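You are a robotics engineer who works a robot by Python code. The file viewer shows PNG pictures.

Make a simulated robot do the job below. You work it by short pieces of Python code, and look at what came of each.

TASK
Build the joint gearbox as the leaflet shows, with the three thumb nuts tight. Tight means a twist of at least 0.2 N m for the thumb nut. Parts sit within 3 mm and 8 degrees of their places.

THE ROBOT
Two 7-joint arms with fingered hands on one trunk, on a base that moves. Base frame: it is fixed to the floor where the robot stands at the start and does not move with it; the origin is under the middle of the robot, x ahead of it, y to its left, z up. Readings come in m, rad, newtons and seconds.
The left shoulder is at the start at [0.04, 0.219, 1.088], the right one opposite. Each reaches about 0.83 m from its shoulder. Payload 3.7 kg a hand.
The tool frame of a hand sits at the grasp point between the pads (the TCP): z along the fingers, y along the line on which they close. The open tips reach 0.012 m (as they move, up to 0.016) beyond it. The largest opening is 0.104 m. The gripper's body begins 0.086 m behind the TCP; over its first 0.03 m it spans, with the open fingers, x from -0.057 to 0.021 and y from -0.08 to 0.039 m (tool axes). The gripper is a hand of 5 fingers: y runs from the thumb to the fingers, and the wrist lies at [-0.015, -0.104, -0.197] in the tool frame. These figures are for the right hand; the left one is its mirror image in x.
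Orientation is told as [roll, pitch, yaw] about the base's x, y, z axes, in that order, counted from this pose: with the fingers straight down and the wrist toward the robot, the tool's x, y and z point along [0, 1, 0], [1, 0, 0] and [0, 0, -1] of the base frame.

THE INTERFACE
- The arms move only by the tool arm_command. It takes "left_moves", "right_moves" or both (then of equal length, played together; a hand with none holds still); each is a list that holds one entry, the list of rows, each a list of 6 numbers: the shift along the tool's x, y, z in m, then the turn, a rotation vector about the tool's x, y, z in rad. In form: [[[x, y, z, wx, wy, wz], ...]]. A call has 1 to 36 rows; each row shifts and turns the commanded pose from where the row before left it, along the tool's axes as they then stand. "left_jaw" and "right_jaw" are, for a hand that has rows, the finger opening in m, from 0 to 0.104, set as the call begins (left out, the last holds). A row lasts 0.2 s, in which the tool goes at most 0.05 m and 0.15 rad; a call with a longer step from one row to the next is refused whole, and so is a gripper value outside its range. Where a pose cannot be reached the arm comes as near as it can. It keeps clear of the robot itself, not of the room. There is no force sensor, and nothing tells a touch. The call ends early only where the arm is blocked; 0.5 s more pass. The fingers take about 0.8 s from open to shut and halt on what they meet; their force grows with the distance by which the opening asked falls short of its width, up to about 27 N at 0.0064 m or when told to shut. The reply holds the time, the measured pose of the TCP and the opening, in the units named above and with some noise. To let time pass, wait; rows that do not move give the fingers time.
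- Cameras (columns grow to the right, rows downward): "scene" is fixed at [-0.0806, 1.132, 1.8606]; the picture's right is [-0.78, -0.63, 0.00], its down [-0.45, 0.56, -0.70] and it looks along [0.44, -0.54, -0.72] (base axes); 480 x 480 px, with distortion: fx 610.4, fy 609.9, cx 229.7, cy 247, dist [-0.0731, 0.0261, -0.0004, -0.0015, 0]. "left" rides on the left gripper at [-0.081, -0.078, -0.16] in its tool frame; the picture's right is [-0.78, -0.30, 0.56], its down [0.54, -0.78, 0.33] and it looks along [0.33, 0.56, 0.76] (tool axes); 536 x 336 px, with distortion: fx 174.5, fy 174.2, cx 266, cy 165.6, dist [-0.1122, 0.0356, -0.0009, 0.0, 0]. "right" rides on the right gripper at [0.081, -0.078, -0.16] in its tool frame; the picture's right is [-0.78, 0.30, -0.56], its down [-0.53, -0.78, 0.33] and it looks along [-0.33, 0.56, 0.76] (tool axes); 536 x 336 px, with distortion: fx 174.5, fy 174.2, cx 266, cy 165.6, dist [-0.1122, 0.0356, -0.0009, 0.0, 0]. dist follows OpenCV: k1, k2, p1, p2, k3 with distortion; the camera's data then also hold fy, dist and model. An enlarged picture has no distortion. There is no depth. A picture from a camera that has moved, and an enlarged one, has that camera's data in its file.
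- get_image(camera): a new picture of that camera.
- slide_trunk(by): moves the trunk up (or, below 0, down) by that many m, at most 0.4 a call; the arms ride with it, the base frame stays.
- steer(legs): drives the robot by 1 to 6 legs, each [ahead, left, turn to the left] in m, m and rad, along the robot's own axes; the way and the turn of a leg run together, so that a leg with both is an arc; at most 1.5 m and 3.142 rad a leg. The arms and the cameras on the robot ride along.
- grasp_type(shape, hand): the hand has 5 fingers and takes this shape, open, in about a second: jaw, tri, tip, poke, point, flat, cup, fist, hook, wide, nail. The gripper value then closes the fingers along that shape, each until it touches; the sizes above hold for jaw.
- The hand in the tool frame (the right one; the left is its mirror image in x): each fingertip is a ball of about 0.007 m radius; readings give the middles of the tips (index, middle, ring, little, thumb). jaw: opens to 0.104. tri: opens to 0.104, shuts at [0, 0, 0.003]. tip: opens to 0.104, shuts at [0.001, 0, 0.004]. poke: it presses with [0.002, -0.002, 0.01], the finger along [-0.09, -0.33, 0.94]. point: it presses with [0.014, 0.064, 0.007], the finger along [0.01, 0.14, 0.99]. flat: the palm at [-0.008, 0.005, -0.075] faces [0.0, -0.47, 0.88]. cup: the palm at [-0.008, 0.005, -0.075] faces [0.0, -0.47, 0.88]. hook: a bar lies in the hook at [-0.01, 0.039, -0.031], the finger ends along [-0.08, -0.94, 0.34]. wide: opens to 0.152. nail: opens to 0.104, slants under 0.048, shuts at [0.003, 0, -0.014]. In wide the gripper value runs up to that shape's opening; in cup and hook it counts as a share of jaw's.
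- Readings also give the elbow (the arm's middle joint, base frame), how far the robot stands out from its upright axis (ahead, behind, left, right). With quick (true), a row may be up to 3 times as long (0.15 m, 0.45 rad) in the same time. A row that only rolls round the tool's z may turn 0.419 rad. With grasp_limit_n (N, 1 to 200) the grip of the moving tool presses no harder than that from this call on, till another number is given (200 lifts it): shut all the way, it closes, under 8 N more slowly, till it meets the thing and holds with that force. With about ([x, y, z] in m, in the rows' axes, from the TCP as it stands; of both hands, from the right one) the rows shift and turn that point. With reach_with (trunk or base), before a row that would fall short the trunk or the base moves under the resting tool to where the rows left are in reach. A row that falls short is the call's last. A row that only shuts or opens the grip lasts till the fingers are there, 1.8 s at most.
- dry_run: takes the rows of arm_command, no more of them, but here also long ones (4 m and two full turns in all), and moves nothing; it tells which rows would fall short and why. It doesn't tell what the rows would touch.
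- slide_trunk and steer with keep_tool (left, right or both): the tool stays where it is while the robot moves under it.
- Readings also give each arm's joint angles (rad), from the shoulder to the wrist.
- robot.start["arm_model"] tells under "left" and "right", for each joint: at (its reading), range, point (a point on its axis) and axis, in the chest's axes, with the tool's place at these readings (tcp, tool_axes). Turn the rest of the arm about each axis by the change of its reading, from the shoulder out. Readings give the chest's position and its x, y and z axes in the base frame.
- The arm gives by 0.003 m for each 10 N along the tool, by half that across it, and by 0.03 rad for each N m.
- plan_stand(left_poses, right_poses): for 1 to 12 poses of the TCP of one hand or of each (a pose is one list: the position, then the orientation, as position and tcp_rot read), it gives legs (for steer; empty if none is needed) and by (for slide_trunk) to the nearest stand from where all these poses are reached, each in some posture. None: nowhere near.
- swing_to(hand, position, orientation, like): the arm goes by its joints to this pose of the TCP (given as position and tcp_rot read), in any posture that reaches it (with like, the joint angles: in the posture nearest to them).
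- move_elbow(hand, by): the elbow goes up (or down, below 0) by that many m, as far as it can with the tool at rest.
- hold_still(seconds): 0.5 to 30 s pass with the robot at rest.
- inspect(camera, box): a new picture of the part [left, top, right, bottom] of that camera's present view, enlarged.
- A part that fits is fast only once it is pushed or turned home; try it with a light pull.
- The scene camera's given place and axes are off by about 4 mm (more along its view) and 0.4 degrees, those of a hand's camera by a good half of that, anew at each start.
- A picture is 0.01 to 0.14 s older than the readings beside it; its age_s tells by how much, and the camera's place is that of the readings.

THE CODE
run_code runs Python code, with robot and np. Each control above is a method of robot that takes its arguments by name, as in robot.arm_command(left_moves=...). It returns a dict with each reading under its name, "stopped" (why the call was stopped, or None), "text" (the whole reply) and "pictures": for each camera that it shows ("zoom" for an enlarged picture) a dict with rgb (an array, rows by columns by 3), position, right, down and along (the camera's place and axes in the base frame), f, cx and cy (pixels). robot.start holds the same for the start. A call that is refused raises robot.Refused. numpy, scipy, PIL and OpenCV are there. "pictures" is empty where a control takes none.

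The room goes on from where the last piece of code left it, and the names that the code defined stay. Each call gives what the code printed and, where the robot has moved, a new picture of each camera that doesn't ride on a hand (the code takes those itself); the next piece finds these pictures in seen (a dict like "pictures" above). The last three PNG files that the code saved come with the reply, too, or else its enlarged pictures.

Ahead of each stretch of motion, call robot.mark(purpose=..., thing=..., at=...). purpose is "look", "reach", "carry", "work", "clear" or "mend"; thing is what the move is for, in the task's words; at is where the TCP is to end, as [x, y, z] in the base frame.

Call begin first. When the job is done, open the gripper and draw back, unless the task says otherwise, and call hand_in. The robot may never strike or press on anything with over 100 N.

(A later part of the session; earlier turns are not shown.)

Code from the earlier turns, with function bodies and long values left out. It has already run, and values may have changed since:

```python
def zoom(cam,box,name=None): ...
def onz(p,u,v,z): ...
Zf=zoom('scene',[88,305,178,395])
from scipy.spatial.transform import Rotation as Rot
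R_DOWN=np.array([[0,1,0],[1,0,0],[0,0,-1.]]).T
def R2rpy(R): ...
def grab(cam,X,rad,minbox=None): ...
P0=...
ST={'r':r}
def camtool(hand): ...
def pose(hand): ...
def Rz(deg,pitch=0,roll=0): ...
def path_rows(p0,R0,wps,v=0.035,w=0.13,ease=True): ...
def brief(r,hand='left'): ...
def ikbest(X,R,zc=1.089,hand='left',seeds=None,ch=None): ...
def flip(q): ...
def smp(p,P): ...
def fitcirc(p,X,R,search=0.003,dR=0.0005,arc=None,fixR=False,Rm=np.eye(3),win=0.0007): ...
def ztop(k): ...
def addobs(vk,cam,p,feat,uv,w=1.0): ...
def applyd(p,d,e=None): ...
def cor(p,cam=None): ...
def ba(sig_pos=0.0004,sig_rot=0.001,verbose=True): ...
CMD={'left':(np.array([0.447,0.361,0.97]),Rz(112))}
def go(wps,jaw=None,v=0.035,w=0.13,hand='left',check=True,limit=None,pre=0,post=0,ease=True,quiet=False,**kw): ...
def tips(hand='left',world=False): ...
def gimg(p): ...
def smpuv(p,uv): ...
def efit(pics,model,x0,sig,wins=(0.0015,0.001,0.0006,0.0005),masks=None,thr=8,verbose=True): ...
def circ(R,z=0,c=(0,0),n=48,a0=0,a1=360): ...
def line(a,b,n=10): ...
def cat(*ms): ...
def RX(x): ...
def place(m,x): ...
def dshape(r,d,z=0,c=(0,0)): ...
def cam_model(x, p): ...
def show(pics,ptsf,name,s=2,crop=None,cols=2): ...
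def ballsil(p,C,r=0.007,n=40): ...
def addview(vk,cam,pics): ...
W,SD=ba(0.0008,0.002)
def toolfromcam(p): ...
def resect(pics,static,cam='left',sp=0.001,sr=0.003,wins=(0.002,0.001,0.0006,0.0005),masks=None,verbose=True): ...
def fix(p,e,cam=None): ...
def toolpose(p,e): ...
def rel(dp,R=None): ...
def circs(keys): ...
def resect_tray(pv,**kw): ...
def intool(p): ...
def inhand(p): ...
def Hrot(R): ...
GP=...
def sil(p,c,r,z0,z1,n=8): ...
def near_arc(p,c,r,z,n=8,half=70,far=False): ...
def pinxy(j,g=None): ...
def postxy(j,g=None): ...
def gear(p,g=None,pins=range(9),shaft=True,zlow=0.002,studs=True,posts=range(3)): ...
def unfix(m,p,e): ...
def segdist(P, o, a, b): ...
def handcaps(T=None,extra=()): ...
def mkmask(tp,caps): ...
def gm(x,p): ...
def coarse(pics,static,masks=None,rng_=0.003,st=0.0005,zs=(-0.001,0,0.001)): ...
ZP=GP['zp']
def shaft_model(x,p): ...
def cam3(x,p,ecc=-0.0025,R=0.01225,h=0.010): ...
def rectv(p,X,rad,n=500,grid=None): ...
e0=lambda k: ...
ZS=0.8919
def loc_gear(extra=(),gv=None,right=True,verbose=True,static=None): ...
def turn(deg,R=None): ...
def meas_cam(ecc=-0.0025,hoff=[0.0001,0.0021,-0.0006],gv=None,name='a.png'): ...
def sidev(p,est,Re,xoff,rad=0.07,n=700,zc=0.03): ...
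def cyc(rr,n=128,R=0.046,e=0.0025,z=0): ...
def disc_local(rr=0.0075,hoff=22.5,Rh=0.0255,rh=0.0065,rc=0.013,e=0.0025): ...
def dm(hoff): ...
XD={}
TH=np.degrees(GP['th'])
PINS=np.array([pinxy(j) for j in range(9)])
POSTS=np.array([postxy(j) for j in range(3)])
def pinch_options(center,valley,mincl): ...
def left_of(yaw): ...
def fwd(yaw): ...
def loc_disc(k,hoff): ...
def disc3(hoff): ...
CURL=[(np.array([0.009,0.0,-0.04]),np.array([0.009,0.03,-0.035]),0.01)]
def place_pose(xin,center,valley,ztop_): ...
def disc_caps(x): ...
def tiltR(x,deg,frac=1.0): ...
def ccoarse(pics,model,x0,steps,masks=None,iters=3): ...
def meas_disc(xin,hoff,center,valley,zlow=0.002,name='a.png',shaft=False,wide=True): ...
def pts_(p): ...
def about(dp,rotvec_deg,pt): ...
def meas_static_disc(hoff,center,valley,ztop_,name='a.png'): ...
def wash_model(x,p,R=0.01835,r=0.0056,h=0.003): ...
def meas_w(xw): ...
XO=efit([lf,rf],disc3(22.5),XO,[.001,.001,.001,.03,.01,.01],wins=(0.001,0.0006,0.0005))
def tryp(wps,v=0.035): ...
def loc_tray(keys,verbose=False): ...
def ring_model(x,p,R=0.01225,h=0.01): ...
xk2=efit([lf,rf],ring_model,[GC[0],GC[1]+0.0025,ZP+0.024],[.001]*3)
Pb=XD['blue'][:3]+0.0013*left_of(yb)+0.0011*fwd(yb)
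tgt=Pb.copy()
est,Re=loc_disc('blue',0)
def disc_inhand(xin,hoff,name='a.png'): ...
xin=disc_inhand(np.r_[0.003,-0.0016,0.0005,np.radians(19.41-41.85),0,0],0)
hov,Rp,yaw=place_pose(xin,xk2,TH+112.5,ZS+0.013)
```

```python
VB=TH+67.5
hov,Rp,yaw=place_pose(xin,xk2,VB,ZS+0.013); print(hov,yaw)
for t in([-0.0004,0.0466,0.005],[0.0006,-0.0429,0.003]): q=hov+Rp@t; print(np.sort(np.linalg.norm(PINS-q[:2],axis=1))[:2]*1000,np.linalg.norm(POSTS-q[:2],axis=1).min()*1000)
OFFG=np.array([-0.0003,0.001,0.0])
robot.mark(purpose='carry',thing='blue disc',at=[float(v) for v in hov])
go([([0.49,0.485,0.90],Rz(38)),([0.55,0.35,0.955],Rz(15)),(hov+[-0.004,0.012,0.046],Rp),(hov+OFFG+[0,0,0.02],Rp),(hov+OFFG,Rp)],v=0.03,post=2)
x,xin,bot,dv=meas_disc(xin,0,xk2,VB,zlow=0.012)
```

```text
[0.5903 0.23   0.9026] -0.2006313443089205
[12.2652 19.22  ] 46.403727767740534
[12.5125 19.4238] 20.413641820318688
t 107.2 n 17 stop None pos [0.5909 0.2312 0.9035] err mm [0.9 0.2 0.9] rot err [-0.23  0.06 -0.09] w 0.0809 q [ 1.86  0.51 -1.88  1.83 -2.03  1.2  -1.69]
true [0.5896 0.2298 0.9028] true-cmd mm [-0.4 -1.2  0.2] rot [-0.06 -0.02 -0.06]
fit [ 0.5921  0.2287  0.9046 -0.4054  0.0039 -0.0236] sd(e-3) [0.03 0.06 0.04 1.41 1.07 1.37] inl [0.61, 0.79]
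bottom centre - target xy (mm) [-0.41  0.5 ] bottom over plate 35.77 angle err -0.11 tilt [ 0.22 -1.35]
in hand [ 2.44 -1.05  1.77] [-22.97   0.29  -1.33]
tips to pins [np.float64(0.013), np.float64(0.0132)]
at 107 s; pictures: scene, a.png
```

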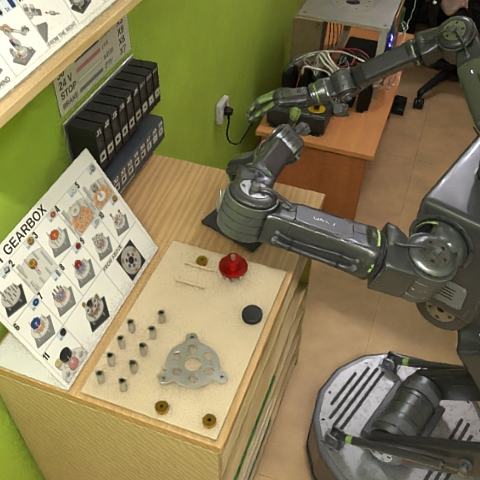

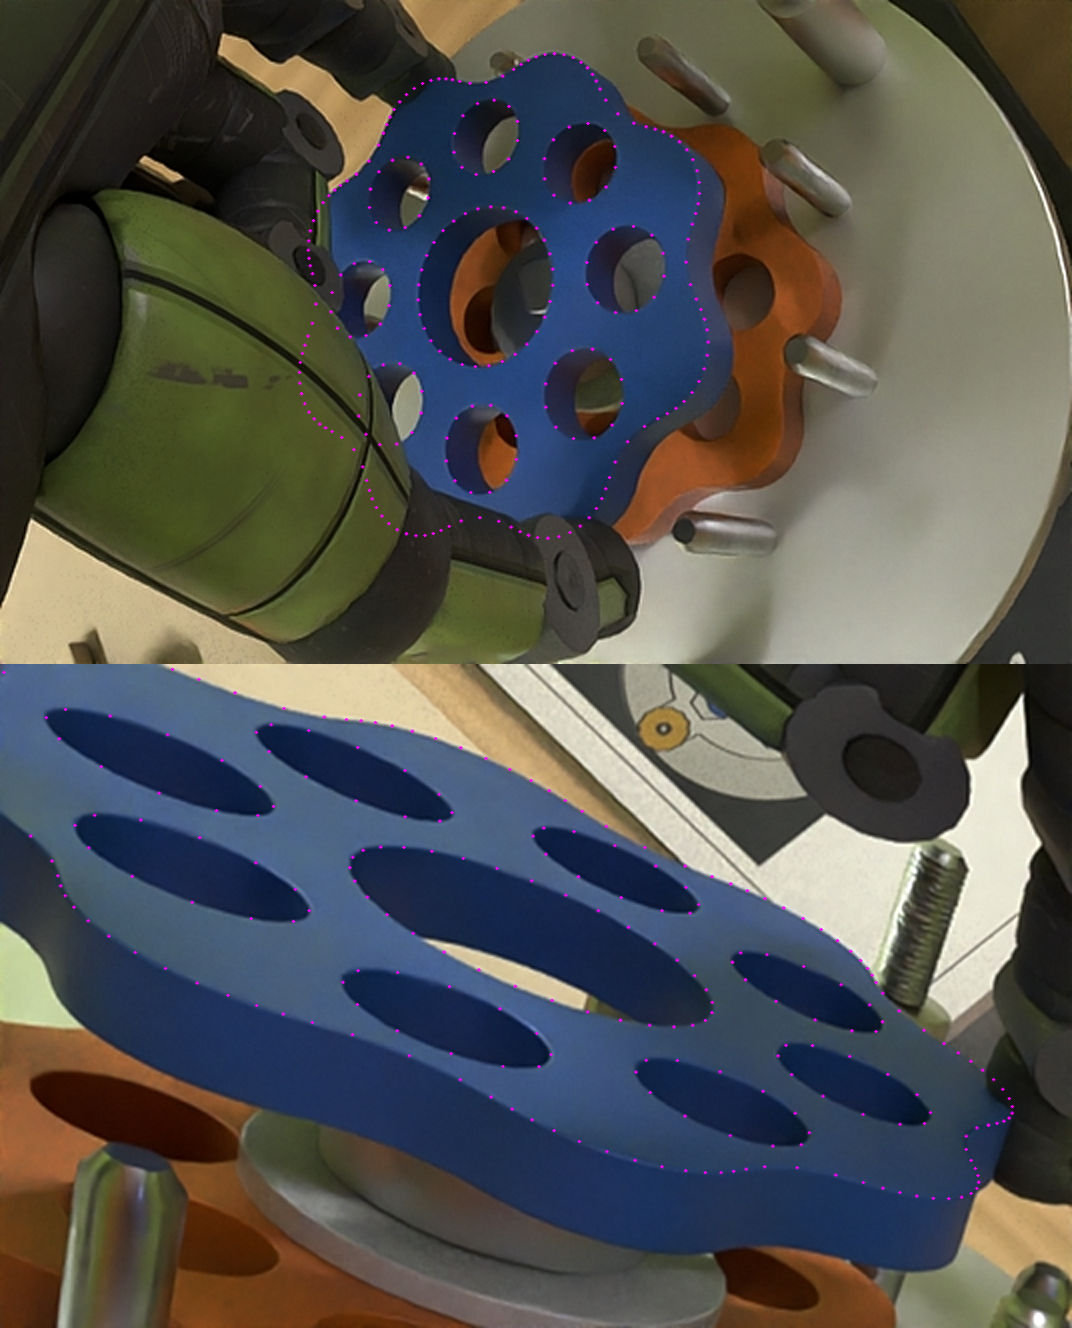

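```python
est=bot-Hrot(CMD['left'][1])@(xin[:3]-[0,0,0.01])
go([about([0.0006,-0.0004,-0.003],[-0.2,1.2,0.1],bot),about([0.0006,-0.0004,-0.0105],[-0.2,1.2,0.1],bot)],v=0.004,post=1)
x,xin,bot,dv=meas_disc(xin,0,xk2,VB,zlow=0.022)
```

```text
t 108.6 n 5 stop None pos [0.5914 0.2303 0.8929] err mm [ 0.6 -0.3  0.8] rot err [-0.08 -0.28 -0.07] w 0.08 q [ 1.84  0.51 -1.88  1.82 -2.02  1.19 -1.7 ]
true [0.591  0.2299 0.8929] true-cmd mm [ 0.2 -0.7  0.8] rot [-0.05 -0.18 -0.11]
fit [ 0.5934  0.2286  0.895  -0.4009 -0.0026 -0.0022] sd(e-3) [0.03 0.06 0.04 1.44 1.1  1.4 ] inl [0.62, 0.82]
bottom centre - target xy (mm) [0.7  0.28] bottom over plate 26.21 angle err 0.15 tilt [-0.15 -0.13]
in hand [ 2.41 -1.34  2.13] [-22.76   0.1   -1.15]
tips to pins [np.float64(0.0131), np.float64(0.0123)]
at 109 s; pictures: scene, a.png
```

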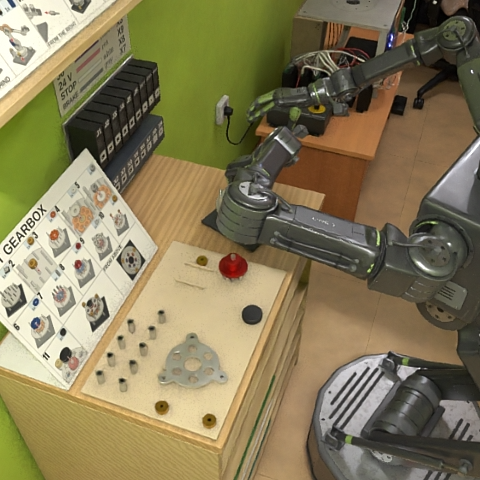

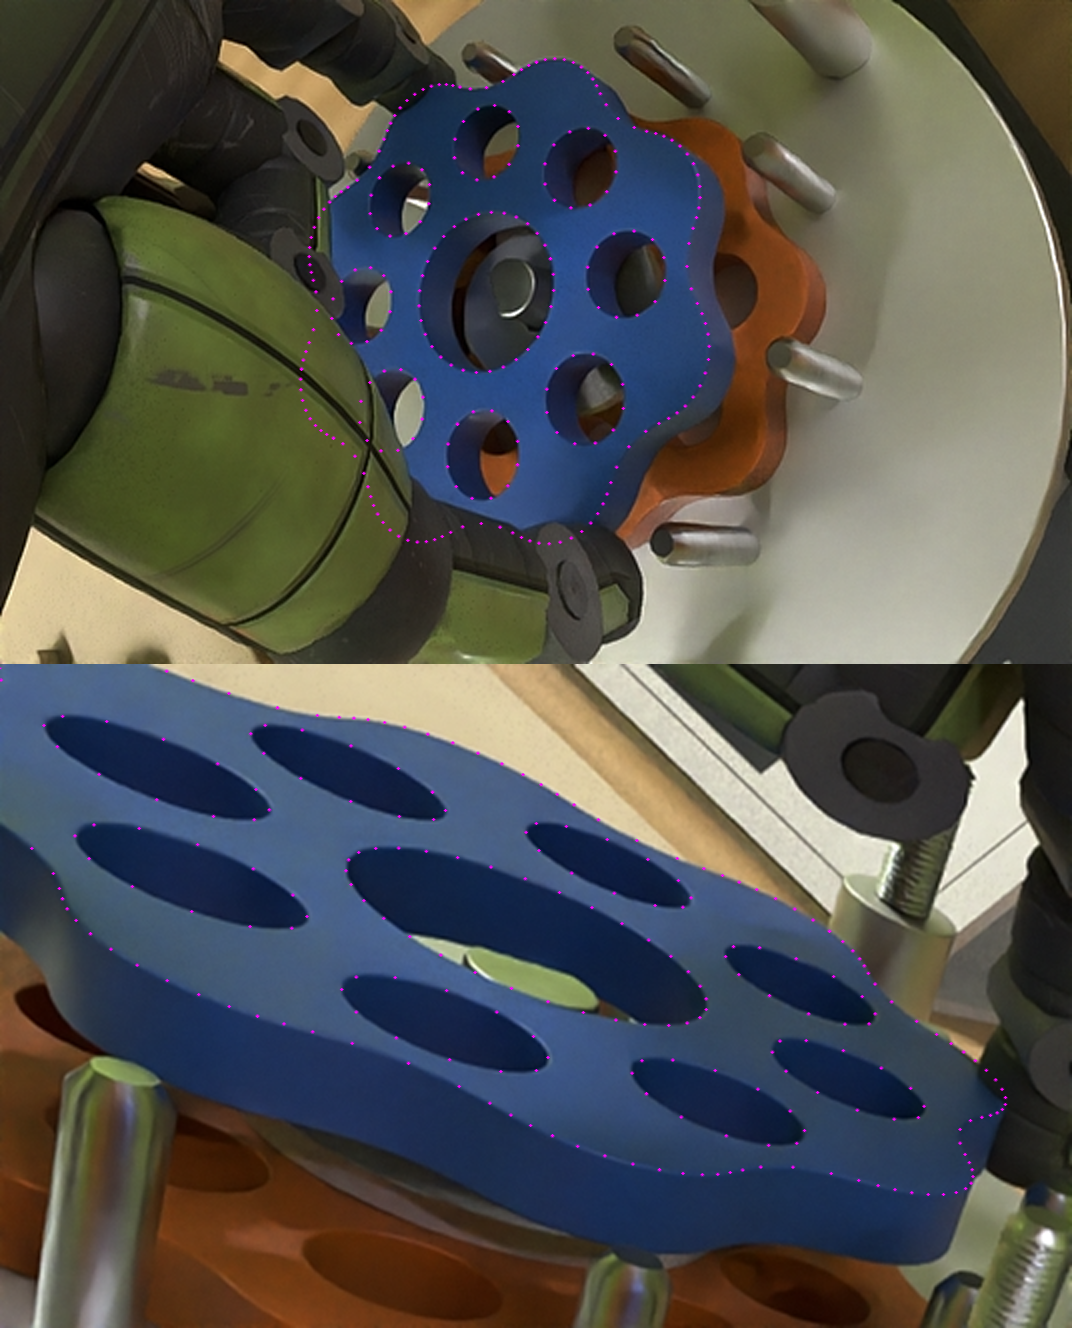

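```python
go([rel([-0.0004,-0.0002,-0.0017])],v=0.002)
x,xin,bot,dv=meas_disc(xin,0,xk2,VB,zlow=0.022)
```

```text
t 109.0 n 1 stop None pos [0.5916 0.231  0.8925] err mm [1.2 0.6 2.1] rot err [-0.08 -0.28 -0.07] w 0.08 q [ 1.83  0.51 -1.88  1.82 -2.03  1.19 -1.69]
true [0.5908 0.2296 0.8912] true-cmd mm [ 0.4 -0.8  0.8] rot [-0.02 -0.23 -0.07]
fit [ 0.5933  0.2284  0.893  -0.3998 -0.0025 -0.0036] sd(e-3) [0.03 0.06 0.04 1.47 1.13 1.4 ] inl [0.61, 0.82]
bottom centre - target xy (mm) [0.58 0.11] bottom over plate 24.24 angle err 0.21 tilt [-0.14 -0.2 ]
in hand [ 2.42 -1.22  1.87] [-22.74   0.08  -1.18]
tips to pins [np.float64(0.0128), np.float64(0.012)]
at 109 s; pictures: scene, a.png
```

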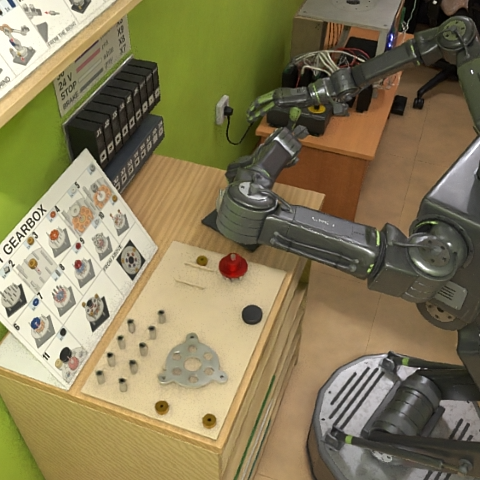

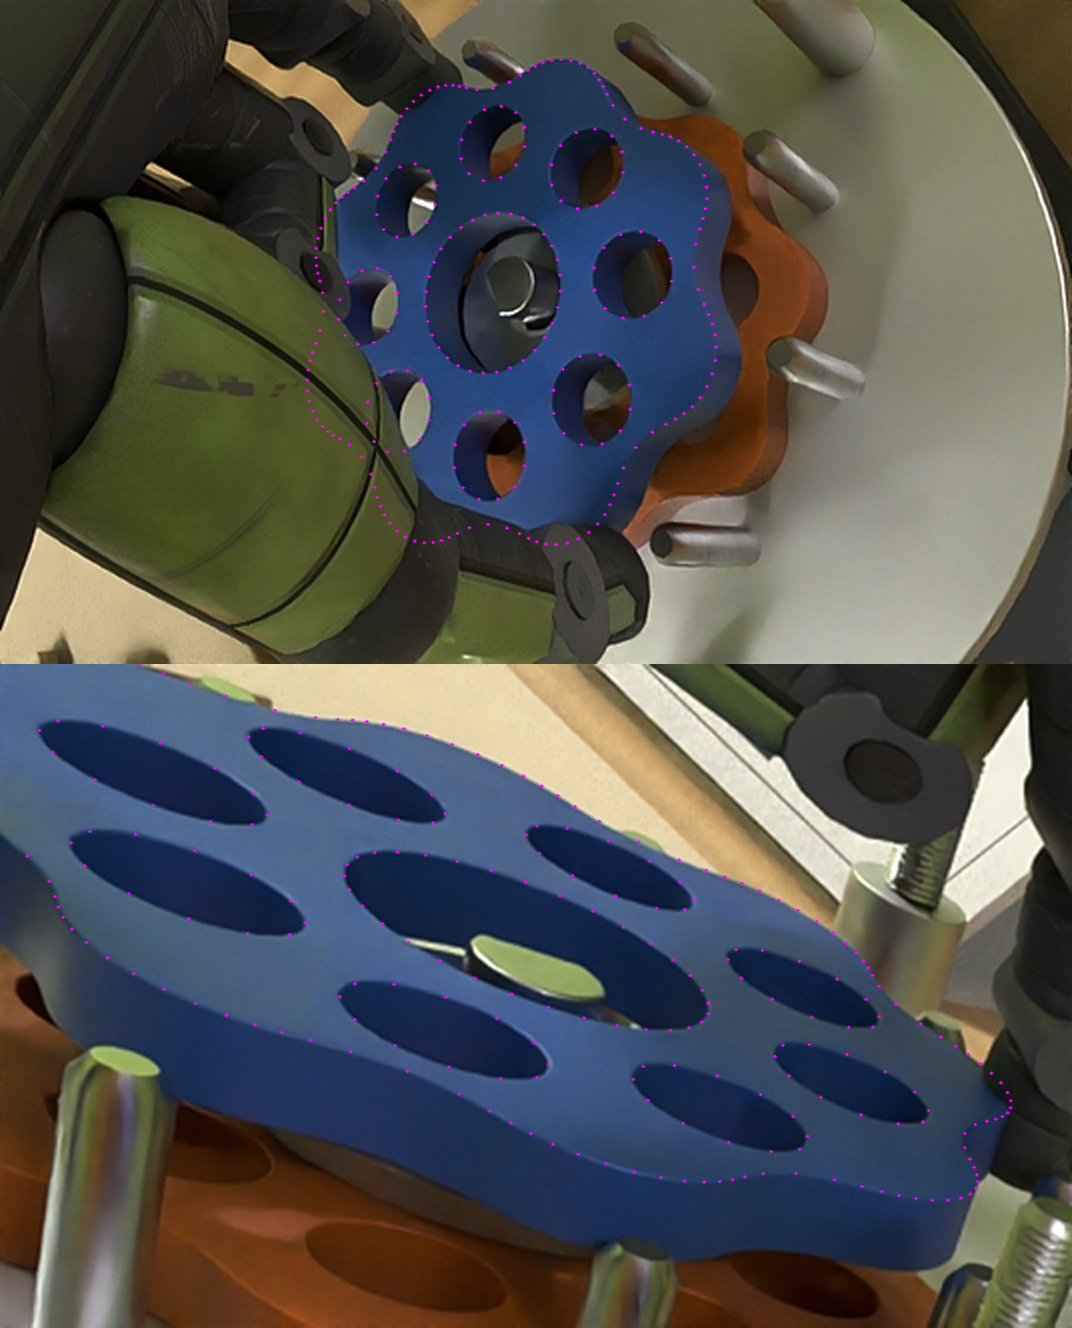

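```python
go([rel([-0.0003,0,-0.0002]),rel([-0.0003,0,-0.0026])],v=0.001,ease=False)
x,xin,bot,dv=meas_disc(xin,0,xk2,VB,zlow=0.022)
```

```text
t 109.9 n 3 stop None pos [0.5904 0.2308 0.8887] err mm [0.3 0.4 0.9] rot err [-0.08 -0.28 -0.07] w 0.08 q [ 1.83  0.51 -1.89  1.82 -2.04  1.19 -1.69]
true [0.5903 0.2291 0.8885] true-cmd mm [ 0.2 -1.3  0.6] rot [-0.05 -0.2  -0.09]
fit [ 0.5928  0.2279  0.8902 -0.4007  0.0013 -0.0039] sd(e-3) [0.03 0.06 0.04 1.43 1.08 1.39] inl [0.6, 0.82]
bottom centre - target xy (mm) [ 0.12 -0.31] bottom over plate 21.43 angle err 0.17 tilt [ 0.08 -0.23]
in hand [ 2.47 -1.19  1.77] [-22.77   0.33  -1.23]
tips to pins [np.float64(0.0124), np.float64(0.0116)]
at 110 s; pictures: scene, a.png
```

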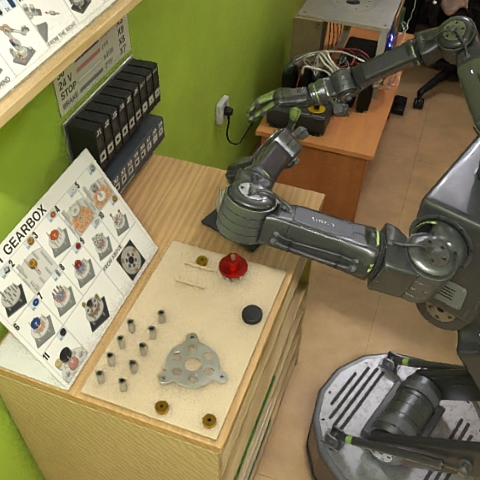

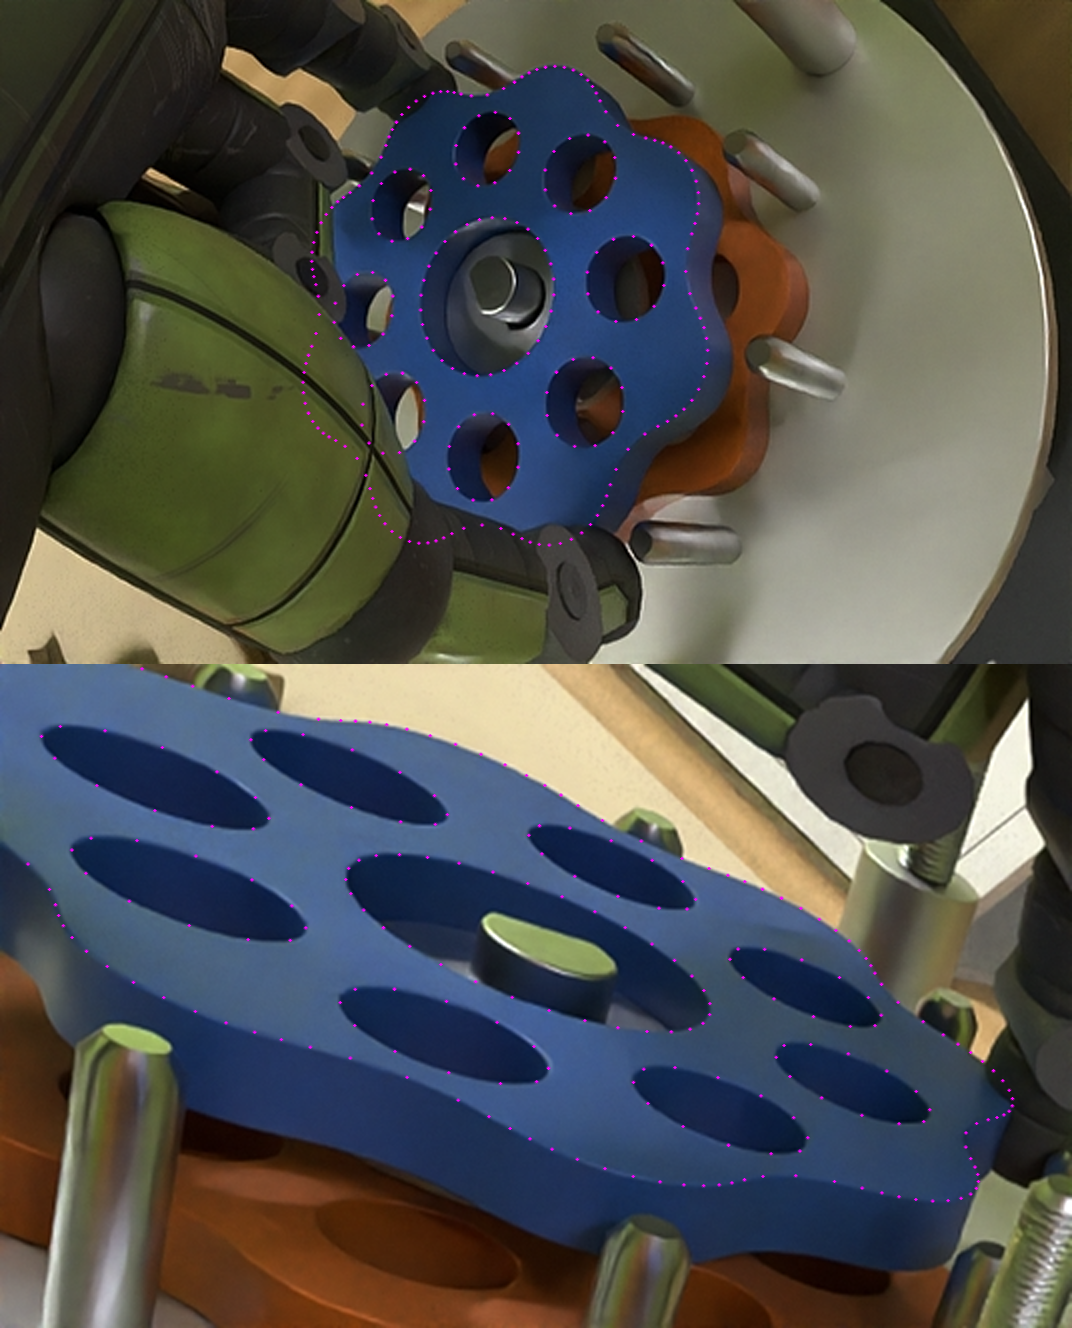

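```python
go([rel([0.0003,0.0004,-0.0072])],v=0.003)
x,xin,bot,dv=meas_disc(xin,0,xk2,VB,zlow=0.022)
if bot[2]-ZP<0.0155:
    robot.mark(purpose='clear',thing='blue disc',at=[0.592,0.26,0.96])
    go([rel([0.002,0,0])],jaw=0.087,pre=1,post=2); print(tips()[[0,4]])
    go([rel([0,0,0.04]),(np.array([0.592,0.262,0.962]),Rz(8))],v=0.02)
    XB=meas_static_disc(0,xk2,VB,ZP+0.024)
```

```text
t 111.1 n 4 stop None pos [0.5904 0.2302 0.8839] err mm [-0.  -0.6  3.3] rot err [-0.08 -0.05 -0.18] w 0.0799 q [ 1.82  0.51 -1.89  1.82 -2.05  1.18 -1.68]
true [0.5897 0.229  0.8813] true-cmd mm [-0.7 -1.8  0.6] rot [-0.04 -0.12 -0.15]
fit [ 0.5922  0.2277  0.883  -0.4    -0.0021 -0.0003] sd(e-3) [0.03 0.06 0.05 1.39 1.12 1.42] inl [0.62, 0.75]
bottom centre - target xy (mm) [-0.51 -0.55] bottom over plate 14.25 angle err 0.2 tilt [-0.12 -0.02]
in hand [ 2.46 -1.25  1.82] [-22.66   0.12  -1.09]
tips to pins [np.float64(0.0122), np.float64(0.0116)]
t 112.8 n 4 stop None pos [0.5921 0.2305 0.8815] err mm [-0.3 -0.3  0.9] rot err [-0.08 -0.05 -0.07] w 0.0854 q [ 1.82  0.51 -1.89  1.81 -2.05  1.18 -1.69]
[[ 0.0003  0.0499  0.0041]
 [-0.0005 -0.0515  0.0028]]
t 114.4 n 6 stop None pos [0.5918 0.2634 0.9629] err mm [-0.2  1.4  0.9] rot err [0.08 0.24 0.19] w 0.0854 q [ 1.98  0.56 -1.85  1.82 -1.89  1.33 -1.69]
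true [0.5913 0.2614 0.9618] true-cmd mm [-0.7 -0.6 -0.2] rot [ 0.15  0.09 -0.04]
fit [ 0.5921  0.228   0.8828 -0.3952  0.0002 -0.0031] sd(e-3) [0.02 0.03 0.03 1.03 0.92 1.15] inl [0.98, 0.85]
centre rel shaft mm [-1.04  2.27 24.04] angle err 0.48 tilt [ 0.01 -0.18]
at 114 s; pictures: scene, a.png
```

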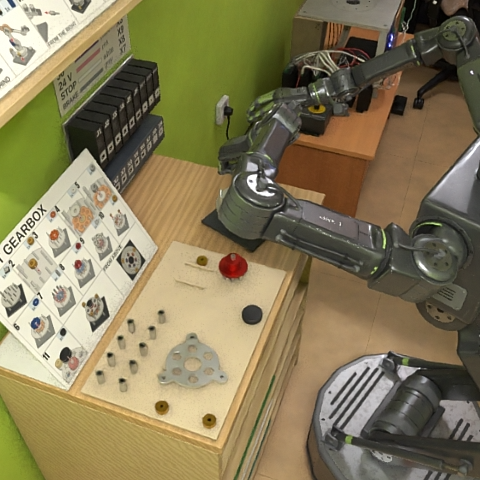

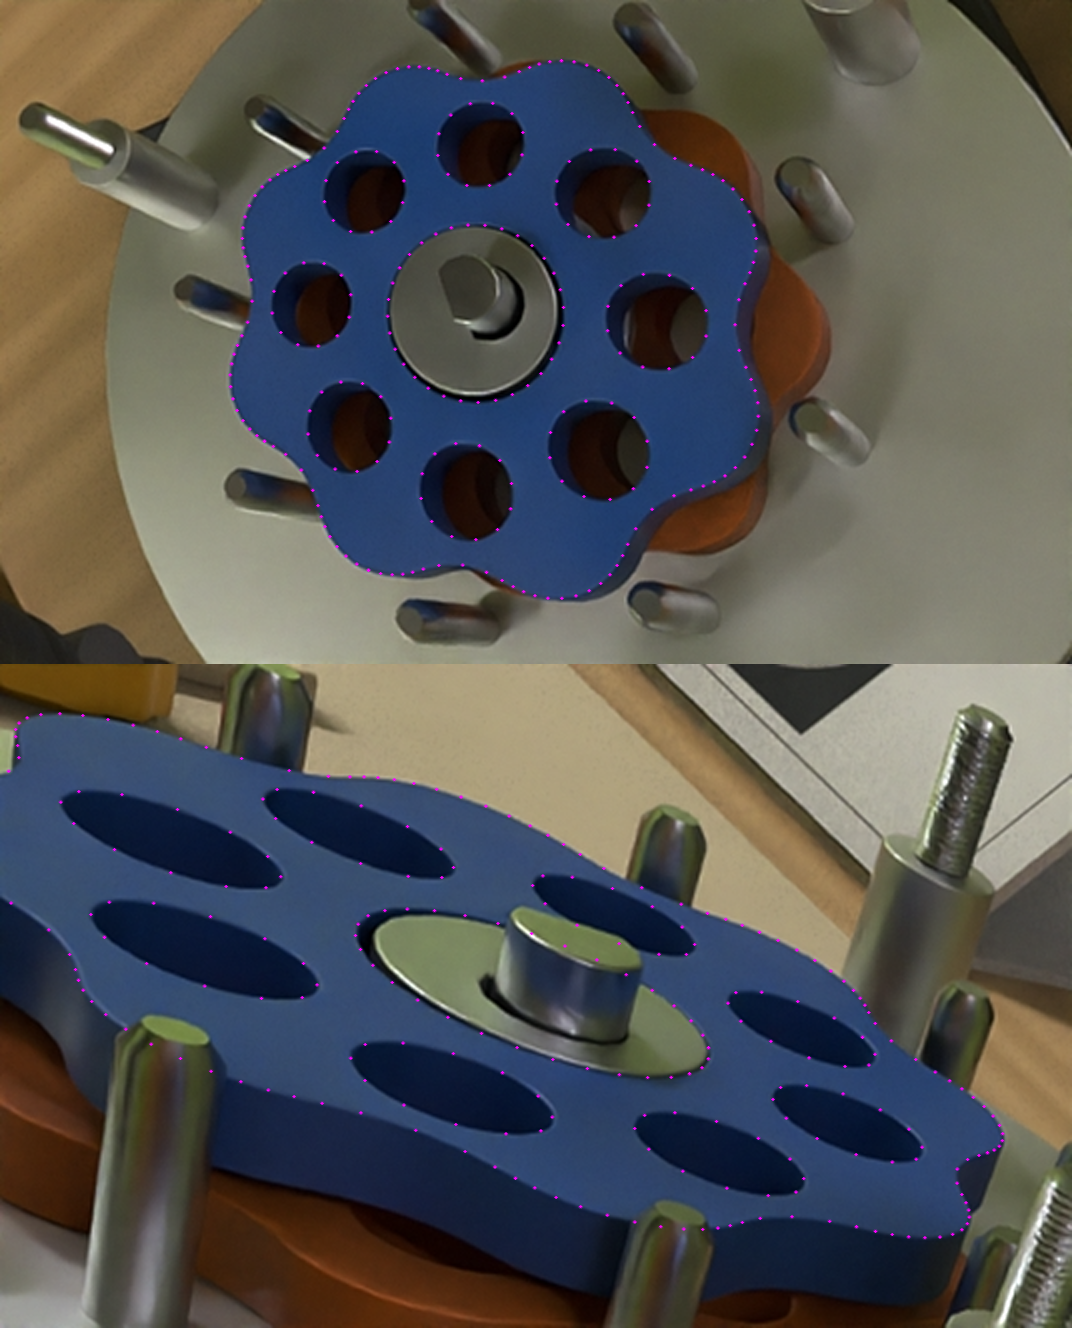

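```python
def room(c,xd):
    P,_=place(cyc(0.00795,n=1440),np.r_[xd[:4],0,0]); d=np.linalg.norm(P[:,:2]-c,axis=1); i=d.argmin(); return d[i],(c-P[i,:2])/d[i]
for j in range(9):
    a_,na=room(PINS[j],XO); b_,nb=room(PINS[j],XB); print(j,round(TH+40*j),'orange',round(a_*1000,2),na.round(2),'blue',round(b_*1000,2),nb.round(2))
ZT=0.8093
S=robot.get_image(camera='scene')['pictures']['scene']
rz=[cor(zoom('scene',[88,305,178,395]),'scene')]; 
tops=[(778,76),(681,246),(579,423),(473,608),(362,803),(453,174),(348,347),(237,530),(121,721)]
def roller_model(x,p):
    # x: top centre(3), yaw(unused), tilt(2), R, r, h
    Rr=RX(x); loc=dict(position=Rr.T@(p['position']-x[:3])); R,r,h=x[6:9]
    return place(cat(circ(R-0.0002,0,(0,0),24),circ(r,0,(0,0),16),sil(loc,(0,0),R,-h+0.001,-0.001,14),near_arc(loc,(0,0),R,-h,10,70)),x)
RO=[]
for u,v in tops:
    X=onz(cor(Zf,'scene'),(u+.5)/2-.5,(v+.5)/2-.5,ZT+0.030)
    m=lambda x,p:roller_model(np.r_[x[0],x[1],ZT+x[4],0,0,0,x[2],x[3],x[4]],p)
    x=efit([cor(Zf,'scene')],m,[X[0],X[1],0.007,0.0035,0.030],[.002,.002,.0005,.0005,.002],wins=(0.0015,0.001,0.0007),verbose=False); RO.append(x); print((x*1000).round(2))
RO=np.array(RO)
show([cor(Zf,'scene')],lambda p:np.vstack([m(x,p)[0] for x in RO]),'a.png')
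```

```text
0 -91 orange 8.79 [ 0.06 -1.  ] blue 7.73 [ 0.04 -1.  ]
1 -51 orange 8.32 [ 0.92 -0.39] blue 8.32 [ 0.49 -0.87]
2 -11 orange 7.77 [0.97 0.25] blue 8.85 [ 0.84 -0.55]
3 29 orange 7.38 [0.71 0.7 ] blue 9.19 [1.   0.01]
4 69 orange 7.16 [0.28 0.96] blue 8.72 [0.3  0.95]
5 109 orange 7.12 [-0.21  0.98] blue 7.29 [-0.7   0.72]
6 149 orange 7.28 [-0.65  0.76] blue 6.72 [-1.    0.04]
7 189 orange 7.65 [-0.96  0.3 ] blue 6.79 [-0.83 -0.56]
8 229 orange 8.23 [-0.92 -0.39] blue 7.19 [-0.44 -0.9 ]
[535.15 598.62   6.93   3.32  31.57]
[520.81 641.36   6.95   3.34  31.74]
[506.56 684.04   6.97   3.34  31.71]
[492.29 726.64   6.92   3.37  31.71]
[478.01 769.26   6.98   3.38  31.65]
[568.24 657.16   6.96   3.33  31.63]
[553.89 699.84   6.91   3.3   31.82]
[539.67 742.49   6.96   3.37  31.68]
[525.43 785.1    6.92   3.38  31.72]
at 114 s; pictures: a.png
```

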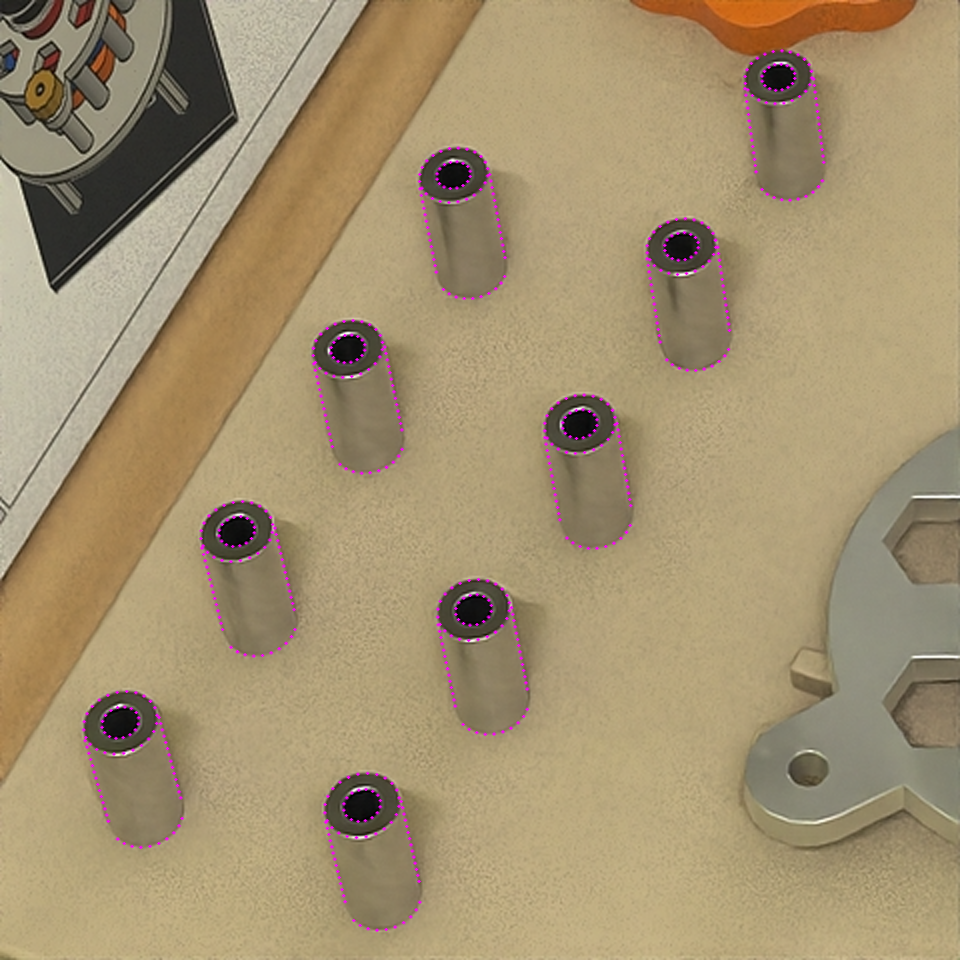

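```python
RXY=RO[:,:2].copy(); RH=0.0317; RR=0.00695; RB=0.0034; left_on_tray=list(range(9))
def rol(x,p): return roller_model(np.r_[x[:6],RR,RB,RH],p)
def rol_static(i): return lambda p:rol(np.r_[RXY[i],ZT+RH,0,0,0],p)
def loc_rollers(i,name='a.png',extra=()):
    "camera pose from the rollers still standing; then the place of roller i"
    tp=pose('left'); mk=mkmask(tp,handcaps(extra=CURL))
    ids=sorted(left_on_tray,key=lambda k:np.linalg.norm(RXY[k]-RXY[i]))[:4]; pics=[]
    for k in ids:
        X=np.r_[RXY[k],ZT+0.016]
        if k==i or mk(np.array([X,X+[0,0,0.015]]),cor(robot.get_image(camera='left')['pictures']['left'],'left')).all(): pics.append(dict(grab('left',X,0.022),key=k))
    for k in extra: pics.append(dict(grab('left',W[k],P0[k][1]),key=k))
    st=lambda p:circs([p['key']]) if isinstance(p['key'],str) else rol_static(p['key'])(p)
    d=coarse([cor(p) for p in pics],st,mk,0.003); pre=[applyd(p,np.zeros(6),np.r_[-d,0,0,0]) for p in pics]
    e=resect(pre,st,sp=0.001,sr=0.002,wins=(0.001,0.0007,0.0005),masks=mk,verbose=False); e[:3]-=d
    est,Re=toolpose(pics[0],e); pf=fix(pics[0],e)
    x=efit([pf],rol,np.r_[RXY[i],ZT+RH,0,0,0],[.001,.001,0,0,0,0],wins=(0.001,0.0006,0.0005),masks=mk,verbose=False)
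    print('views',[p['key'] for p in pics],'true',est.round(4),'true-cmd',((est-CMD['left'][0])*1000).round(1),'roller-known',((x[:2]-RXY[i])*1000).round(1),'roller in hand',(Hrot(Re).T@(x[:3]-est)*1000).round(1))
    show([pf],lambda p:np.vstack([rol(x,p)[0],ballsil(p,(est+tips()@Re.T)[[0,4]])]),name); return est,Re,x
ZG=ZT+RH-0.002
def over_roller(i,yaw=35,first=()):
    X=np.r_[RXY[i],ZG]
    robot.mark(purpose='reach',thing='roller',at=[float(v) for v in X])
    p=CMD['left'][0]; mid=0.45*p+0.55*X; mid[2]=0.945
    go(list(first)+[(mid,Rz(yaw*0.7+0.3*np.degrees(R2rpy(CMD['left'][1])[2]))),(X+[0,-0.012,0.062],Rz(yaw)),(X+[0,0.001,0.022],Rz(yaw))],jaw=0.028,v=0.04,post=1); print(tips()[[0,4]])
    return loc_rollers(i)
est,Re,xr=over_roller(0)
```

```text
t 117.9 n 12 stop None pos [0.5357 0.597  0.8637] err mm [ 0.5 -2.6  2.7] rot err [ 0.   -0.21 -0.16] w 0.0266 q [ 1.87  1.37 -2.01  1.92 -2.2   1.2  -1.82]
[[ 0.0001  0.0204  0.004 ]
 [ 0.0003 -0.0223  0.0031]]
views [0] true [0.536  0.5977 0.8608] true-cmd [ 0.8 -1.9 -0.2] roller-known [-0. -0.] roller in hand [ -0.2   1.3 -19.8]
at 118 s; pictures: scene, a.png
```

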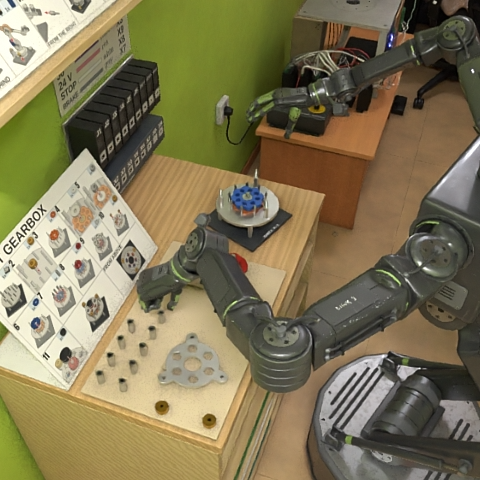

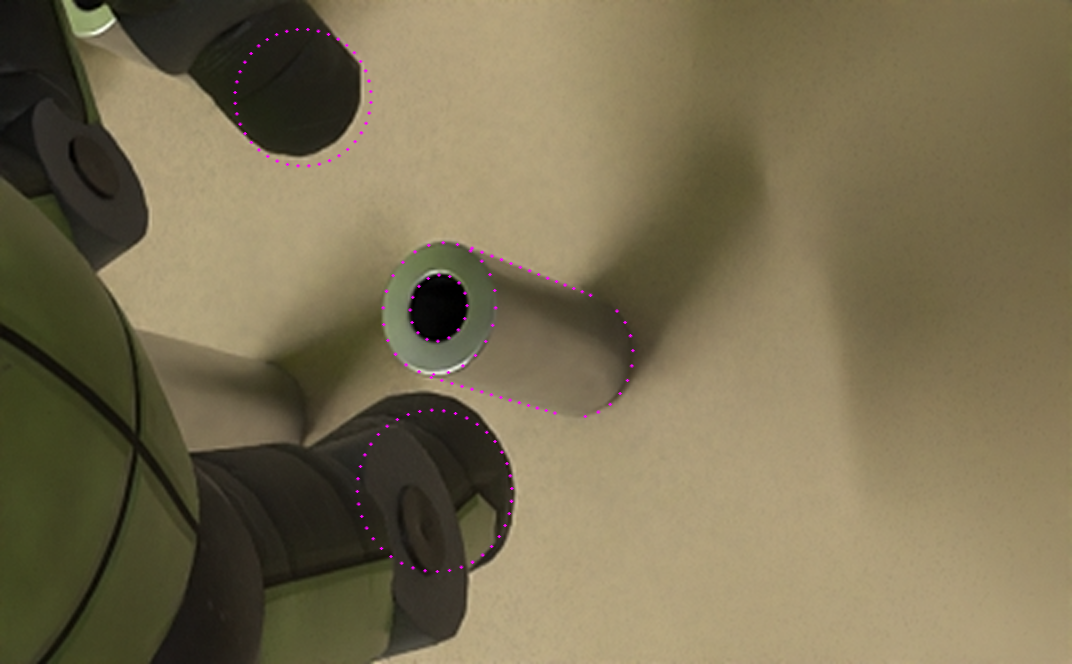

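```python
def down_to_roller(i,est,Re,xr,aim=(0.0003,0.0)):
    tgt=np.r_[xr[:2],ZG]-Hrot(Re)@[aim[0],aim[1],0]
    go([rel(tgt-est)],v=0.011,post=1); return loc_rollers(i)
est,Re,xr=down_to_roller(0,est,Re,xr)
```

```text
t 118.7 n 3 stop None pos [0.5348 0.5989 0.8404] err mm [ 0.7 -1.5  1.2] rot err [-0.06 -0.11 -0.16] w 0.0266 q [ 1.87  1.36 -2.09  1.92 -2.24  1.14 -1.77]
views [0] true [0.535  0.5991 0.838 ] true-cmd [ 0.9 -1.3 -1.2] roller-known [0. 0.] roller in hand [-0.1 -0.5  3. ]
at 119 s; pictures: scene, a.png
```

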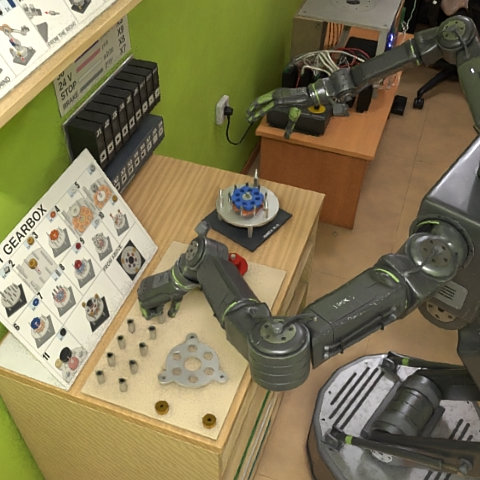

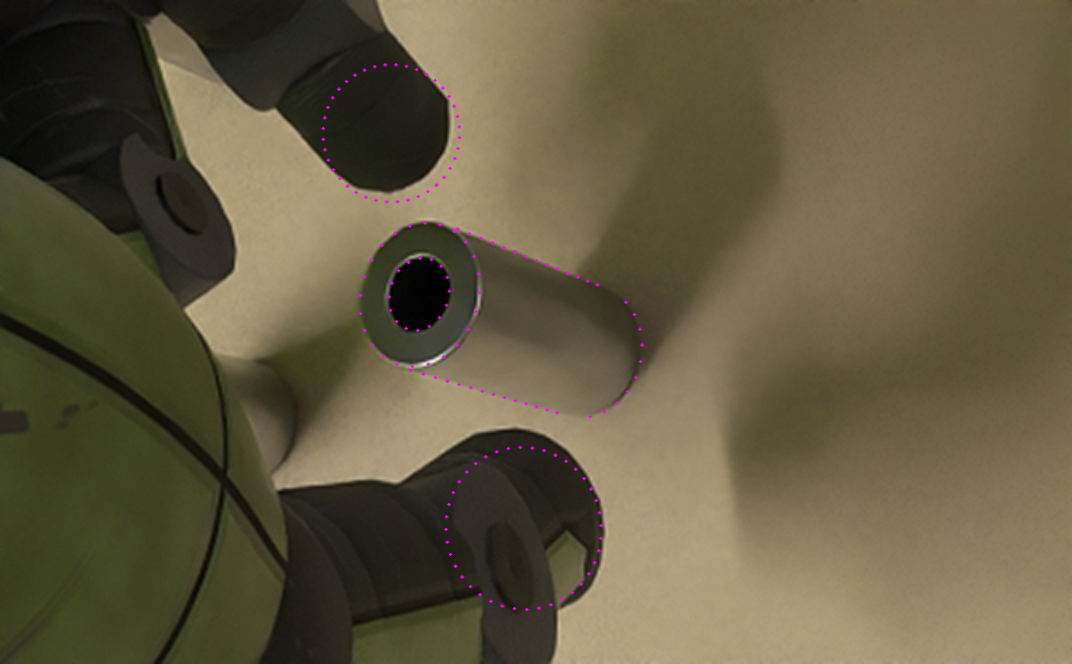

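```python
def rol_inhand(x0,name='a.png'):
    a=grab('left',pose('left')[0]-[0,0,0.012],0.022); ah=inhand(a); mk=mkmask((np.zeros(3),R_DOWN),[(tips()[4],np.array([0,-0.03,-0.03]),0.009),(tips()[0],np.array([0,0.03,-0.03]),0.006)])
    x1=ccoarse([ah],rol,x0,[.001,.001,.0002,0,.04,.04])
    x=efit([ah],rol,np.r_[x1[:2],x0[2],x1[3:]],[.002,.002,.0005,0,.1,.1],wins=(0.001,0.0006,0.0005),masks=mk,verbose=False); print('in hand mm',(x[:3]*1000).round(2),'tilt',np.degrees(x[4:]).round(2),'w',ST['r']['left_gripper_width'])
    show([ah],lambda p:rol(x,p)[0],name); return x
def grip_roller(i,est,Re,xr,lim=5):
    x0=np.r_[Hrot(Re).T@(xr[:3]-est),0,0,0]
    go([],jaw=0.0,limit=lim,post=1); print(tips()[[0,4]])
    robot.mark(purpose='carry',thing='roller',at=[0.59,0.226,0.92])
    go([rel([0,0,0.042])],v=0.014); left_on_tray.remove(i)
    return rol_inhand(x0)
xi=grip_roller(0,est,Re,xr)
```

```text
t 120.2 n 1 stop None pos [0.5349 0.5991 0.8406] err mm [ 0.8 -1.3  1.4] rot err [ 0.   -0.21 -0.16] w 0.0051 q [ 1.87  1.36 -2.08  1.92 -2.24  1.14 -1.77]
[[-0.0013  0.0097  0.005 ]
 [ 0.0003 -0.0128  0.0029]]
t 121.6 n 5 stop None pos [0.5345 0.6005 0.8827] err mm [0.4 0.1 1.5] rot err [-0.06 -0.11 -0.16] w 0.005 q [ 1.94  1.38 -2.02  1.93 -2.15  1.23 -1.86]
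in hand mm [-1.83 -1.59  2.9 ] tilt [ 1.64 -0.33] w 0.005
at 122 s; pictures: scene, a.png
```

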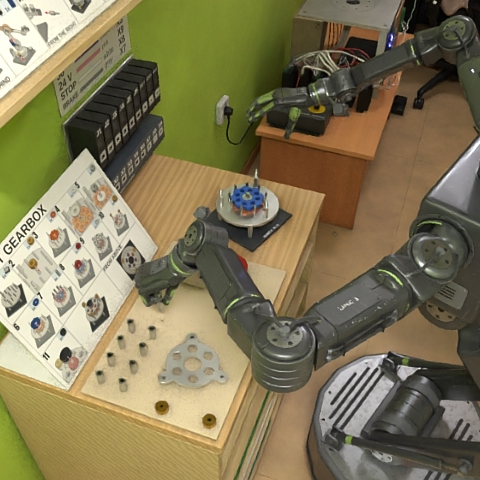

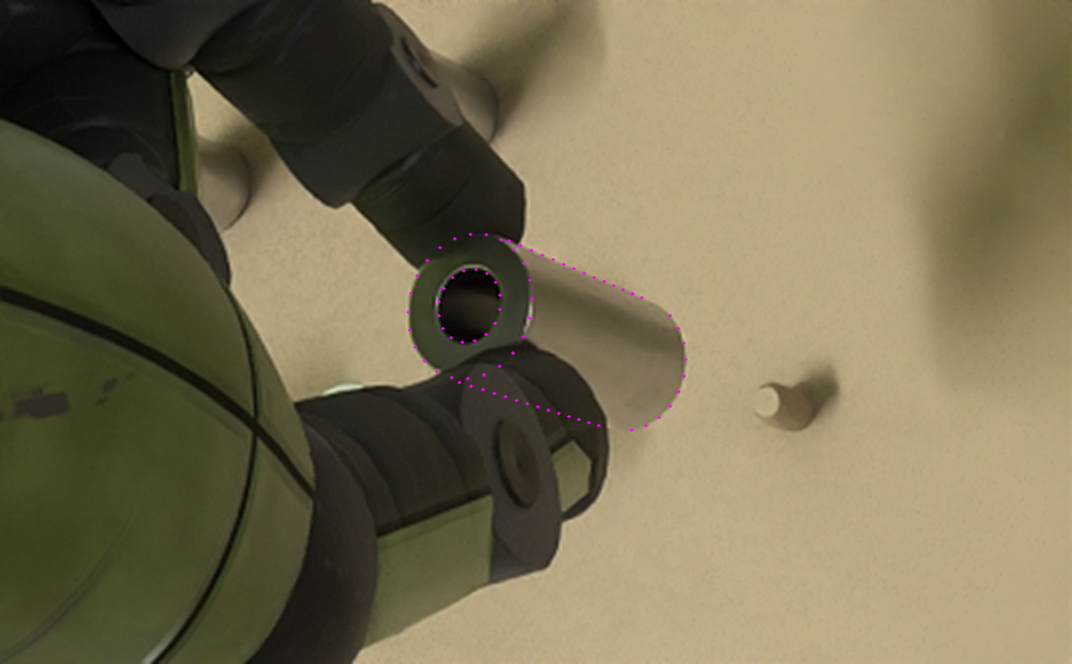

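```python
ZPIN=ZP+GP['hp']; placed=[]
def rol_target(j):
    "bottom centre to aim at: the pin, biased away from the discs where they are tight"
    b=np.zeros(2)
    for xd in(XO,XB):
        d,n=room(PINS[j],xd); b+=n*np.clip(0.0076-d,0,0.00035)
    n=np.linalg.norm(b); return PINS[j]+(b*min(1,0.00035/n) if n>0 else b)
def hand_for(xi,yaw,bottom):
    Rh=Rot.from_euler('z',np.radians(yaw)).as_matrix()@RX(np.r_[0,0,0,0,xi[4],xi[5]]).T
    b=xi[:3]+RX(np.r_[0,0,0,0,xi[4],xi[5]])@[0,0,-RH]
    return np.array(bottom)-Rh@b,Rh@R_DOWN
def gear_now(p):
    ms=[gear(p,pins=[j for j in range(9) if j not in placed],shaft=True,zlow=0.025),place(disc_local(0.00795,0,0.0255,0.00665,0.01305),XB)]
    return cat(*ms)
def meas_rol(xi,j,name='a.png'):
    ex=CURL+[(np.array([0,0,-0.003]),np.array([0,0,0.029]),0.009)]
    g=loc_gear(ex,static=gear_now,verbose=False); est,Re=g['tool']; c=est+[0,0,-0.018]
    lf=fix(grab('left',c,0.022),g['left']); rf=fix(grab('right',c,0.022),g['right'])
    ax=Hrot(Re)@RX(xi)@[0,0,1]; x0=np.r_[est+Hrot(Re)@xi[:3],0,-ax[1],ax[0]]
    mk=mkmask((est,Re),[(tips()[4],np.array([0,-0.03,-0.03]),0.009),(tips()[0],np.array([0,0.03,-0.03]),0.006)])
    x1=ccoarse([lf,rf],rol,x0,[.0006,.0006,.0006,0,.02,.02])
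    x=efit([lf,rf],rol,x1,[.001,.001,.001,0,.05,.05],wins=(0.0008,0.0006,0.0005),masks=mk); bot=x[:3]+RX(x)@[0,0,-RH]; t=rol_target(j)
    ax=Hrot(Re).T@RX(x)@[0,0,1]; xn=np.r_[Hrot(Re).T@(x[:3]-est),0,-ax[1],ax[0]]
    print('bottom-target mm',((bot[:2]-t)*1000).round(2),'over plate',round((bot[2]-ZP)*1000,2),'tilt',np.degrees(x[4:]).round(2),'| in hand',(xn[:3]*1000).round(2),np.degrees(xn[4:]).round(1))
    show([lf,rf],lambda p:np.vstack([rol(x,p)[0],circ(0.002,ZPIN,PINS[j],12)[0]]),name,crop=260); return xn,x,bot,est,Re
def carry_roller(xi,j,yaw):
    hov,Rp=hand_for(xi,yaw,np.r_[rol_target(j),ZPIN+0.004]); p,R=CMD['left']; y0=np.degrees(R2rpy(R)[2])
    robot.mark(purpose='carry',thing='roller',at=[float(v) for v in hov-[0,0,0.026]])
    m1=0.8*p+0.2*hov; m1[2]=0.93; m2=0.35*p+0.65*hov; m2[2]=0.968; u=(p-hov)*[1,1,0]; u/=np.linalg.norm(u)
    go([(m1,Rz(y0+0.2*(yaw-y0))),(m2,Rz(y0+0.7*(yaw-y0))),(hov+u*0.014+[0,0,0.037],Rp),(hov+OFFG+[0,0,0.016],Rp),(hov+OFFG,Rp)],v=0.036,post=2)
    return meas_rol(xi,j)
xi,x,bot,est,Re=carry_roller(xi,2,15)
```

```text
t 125.6 n 16 stop None pos [0.6394 0.2214 0.923 ] err mm [-0.1  1.2  0.6] rot err [ 0.05 -0.04 -0.1 ] w 0.0049 q [ 1.87  0.36 -1.87  1.57 -1.94  1.29 -1.57]
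true [0.6385 0.2195 0.9211] true-cmd mm [-0.9 -0.6 -1.4] rot [ 0.08  0.06 -0.1 ]
fit [ 0.6377  0.2183  0.9229  0.     -0.0034  0.0011] sd(e-3) [0.09 0.11 0.09 0.   4.8  4.09] inl [0.71, 0.71]
bottom-target mm [-0.73  0.95] over plate 32.45 tilt [-0.19  0.06] | in hand [-1.14 -1.05  1.84] [ 1.4 -0.3]
at 126 s; pictures: scene, a.png
```

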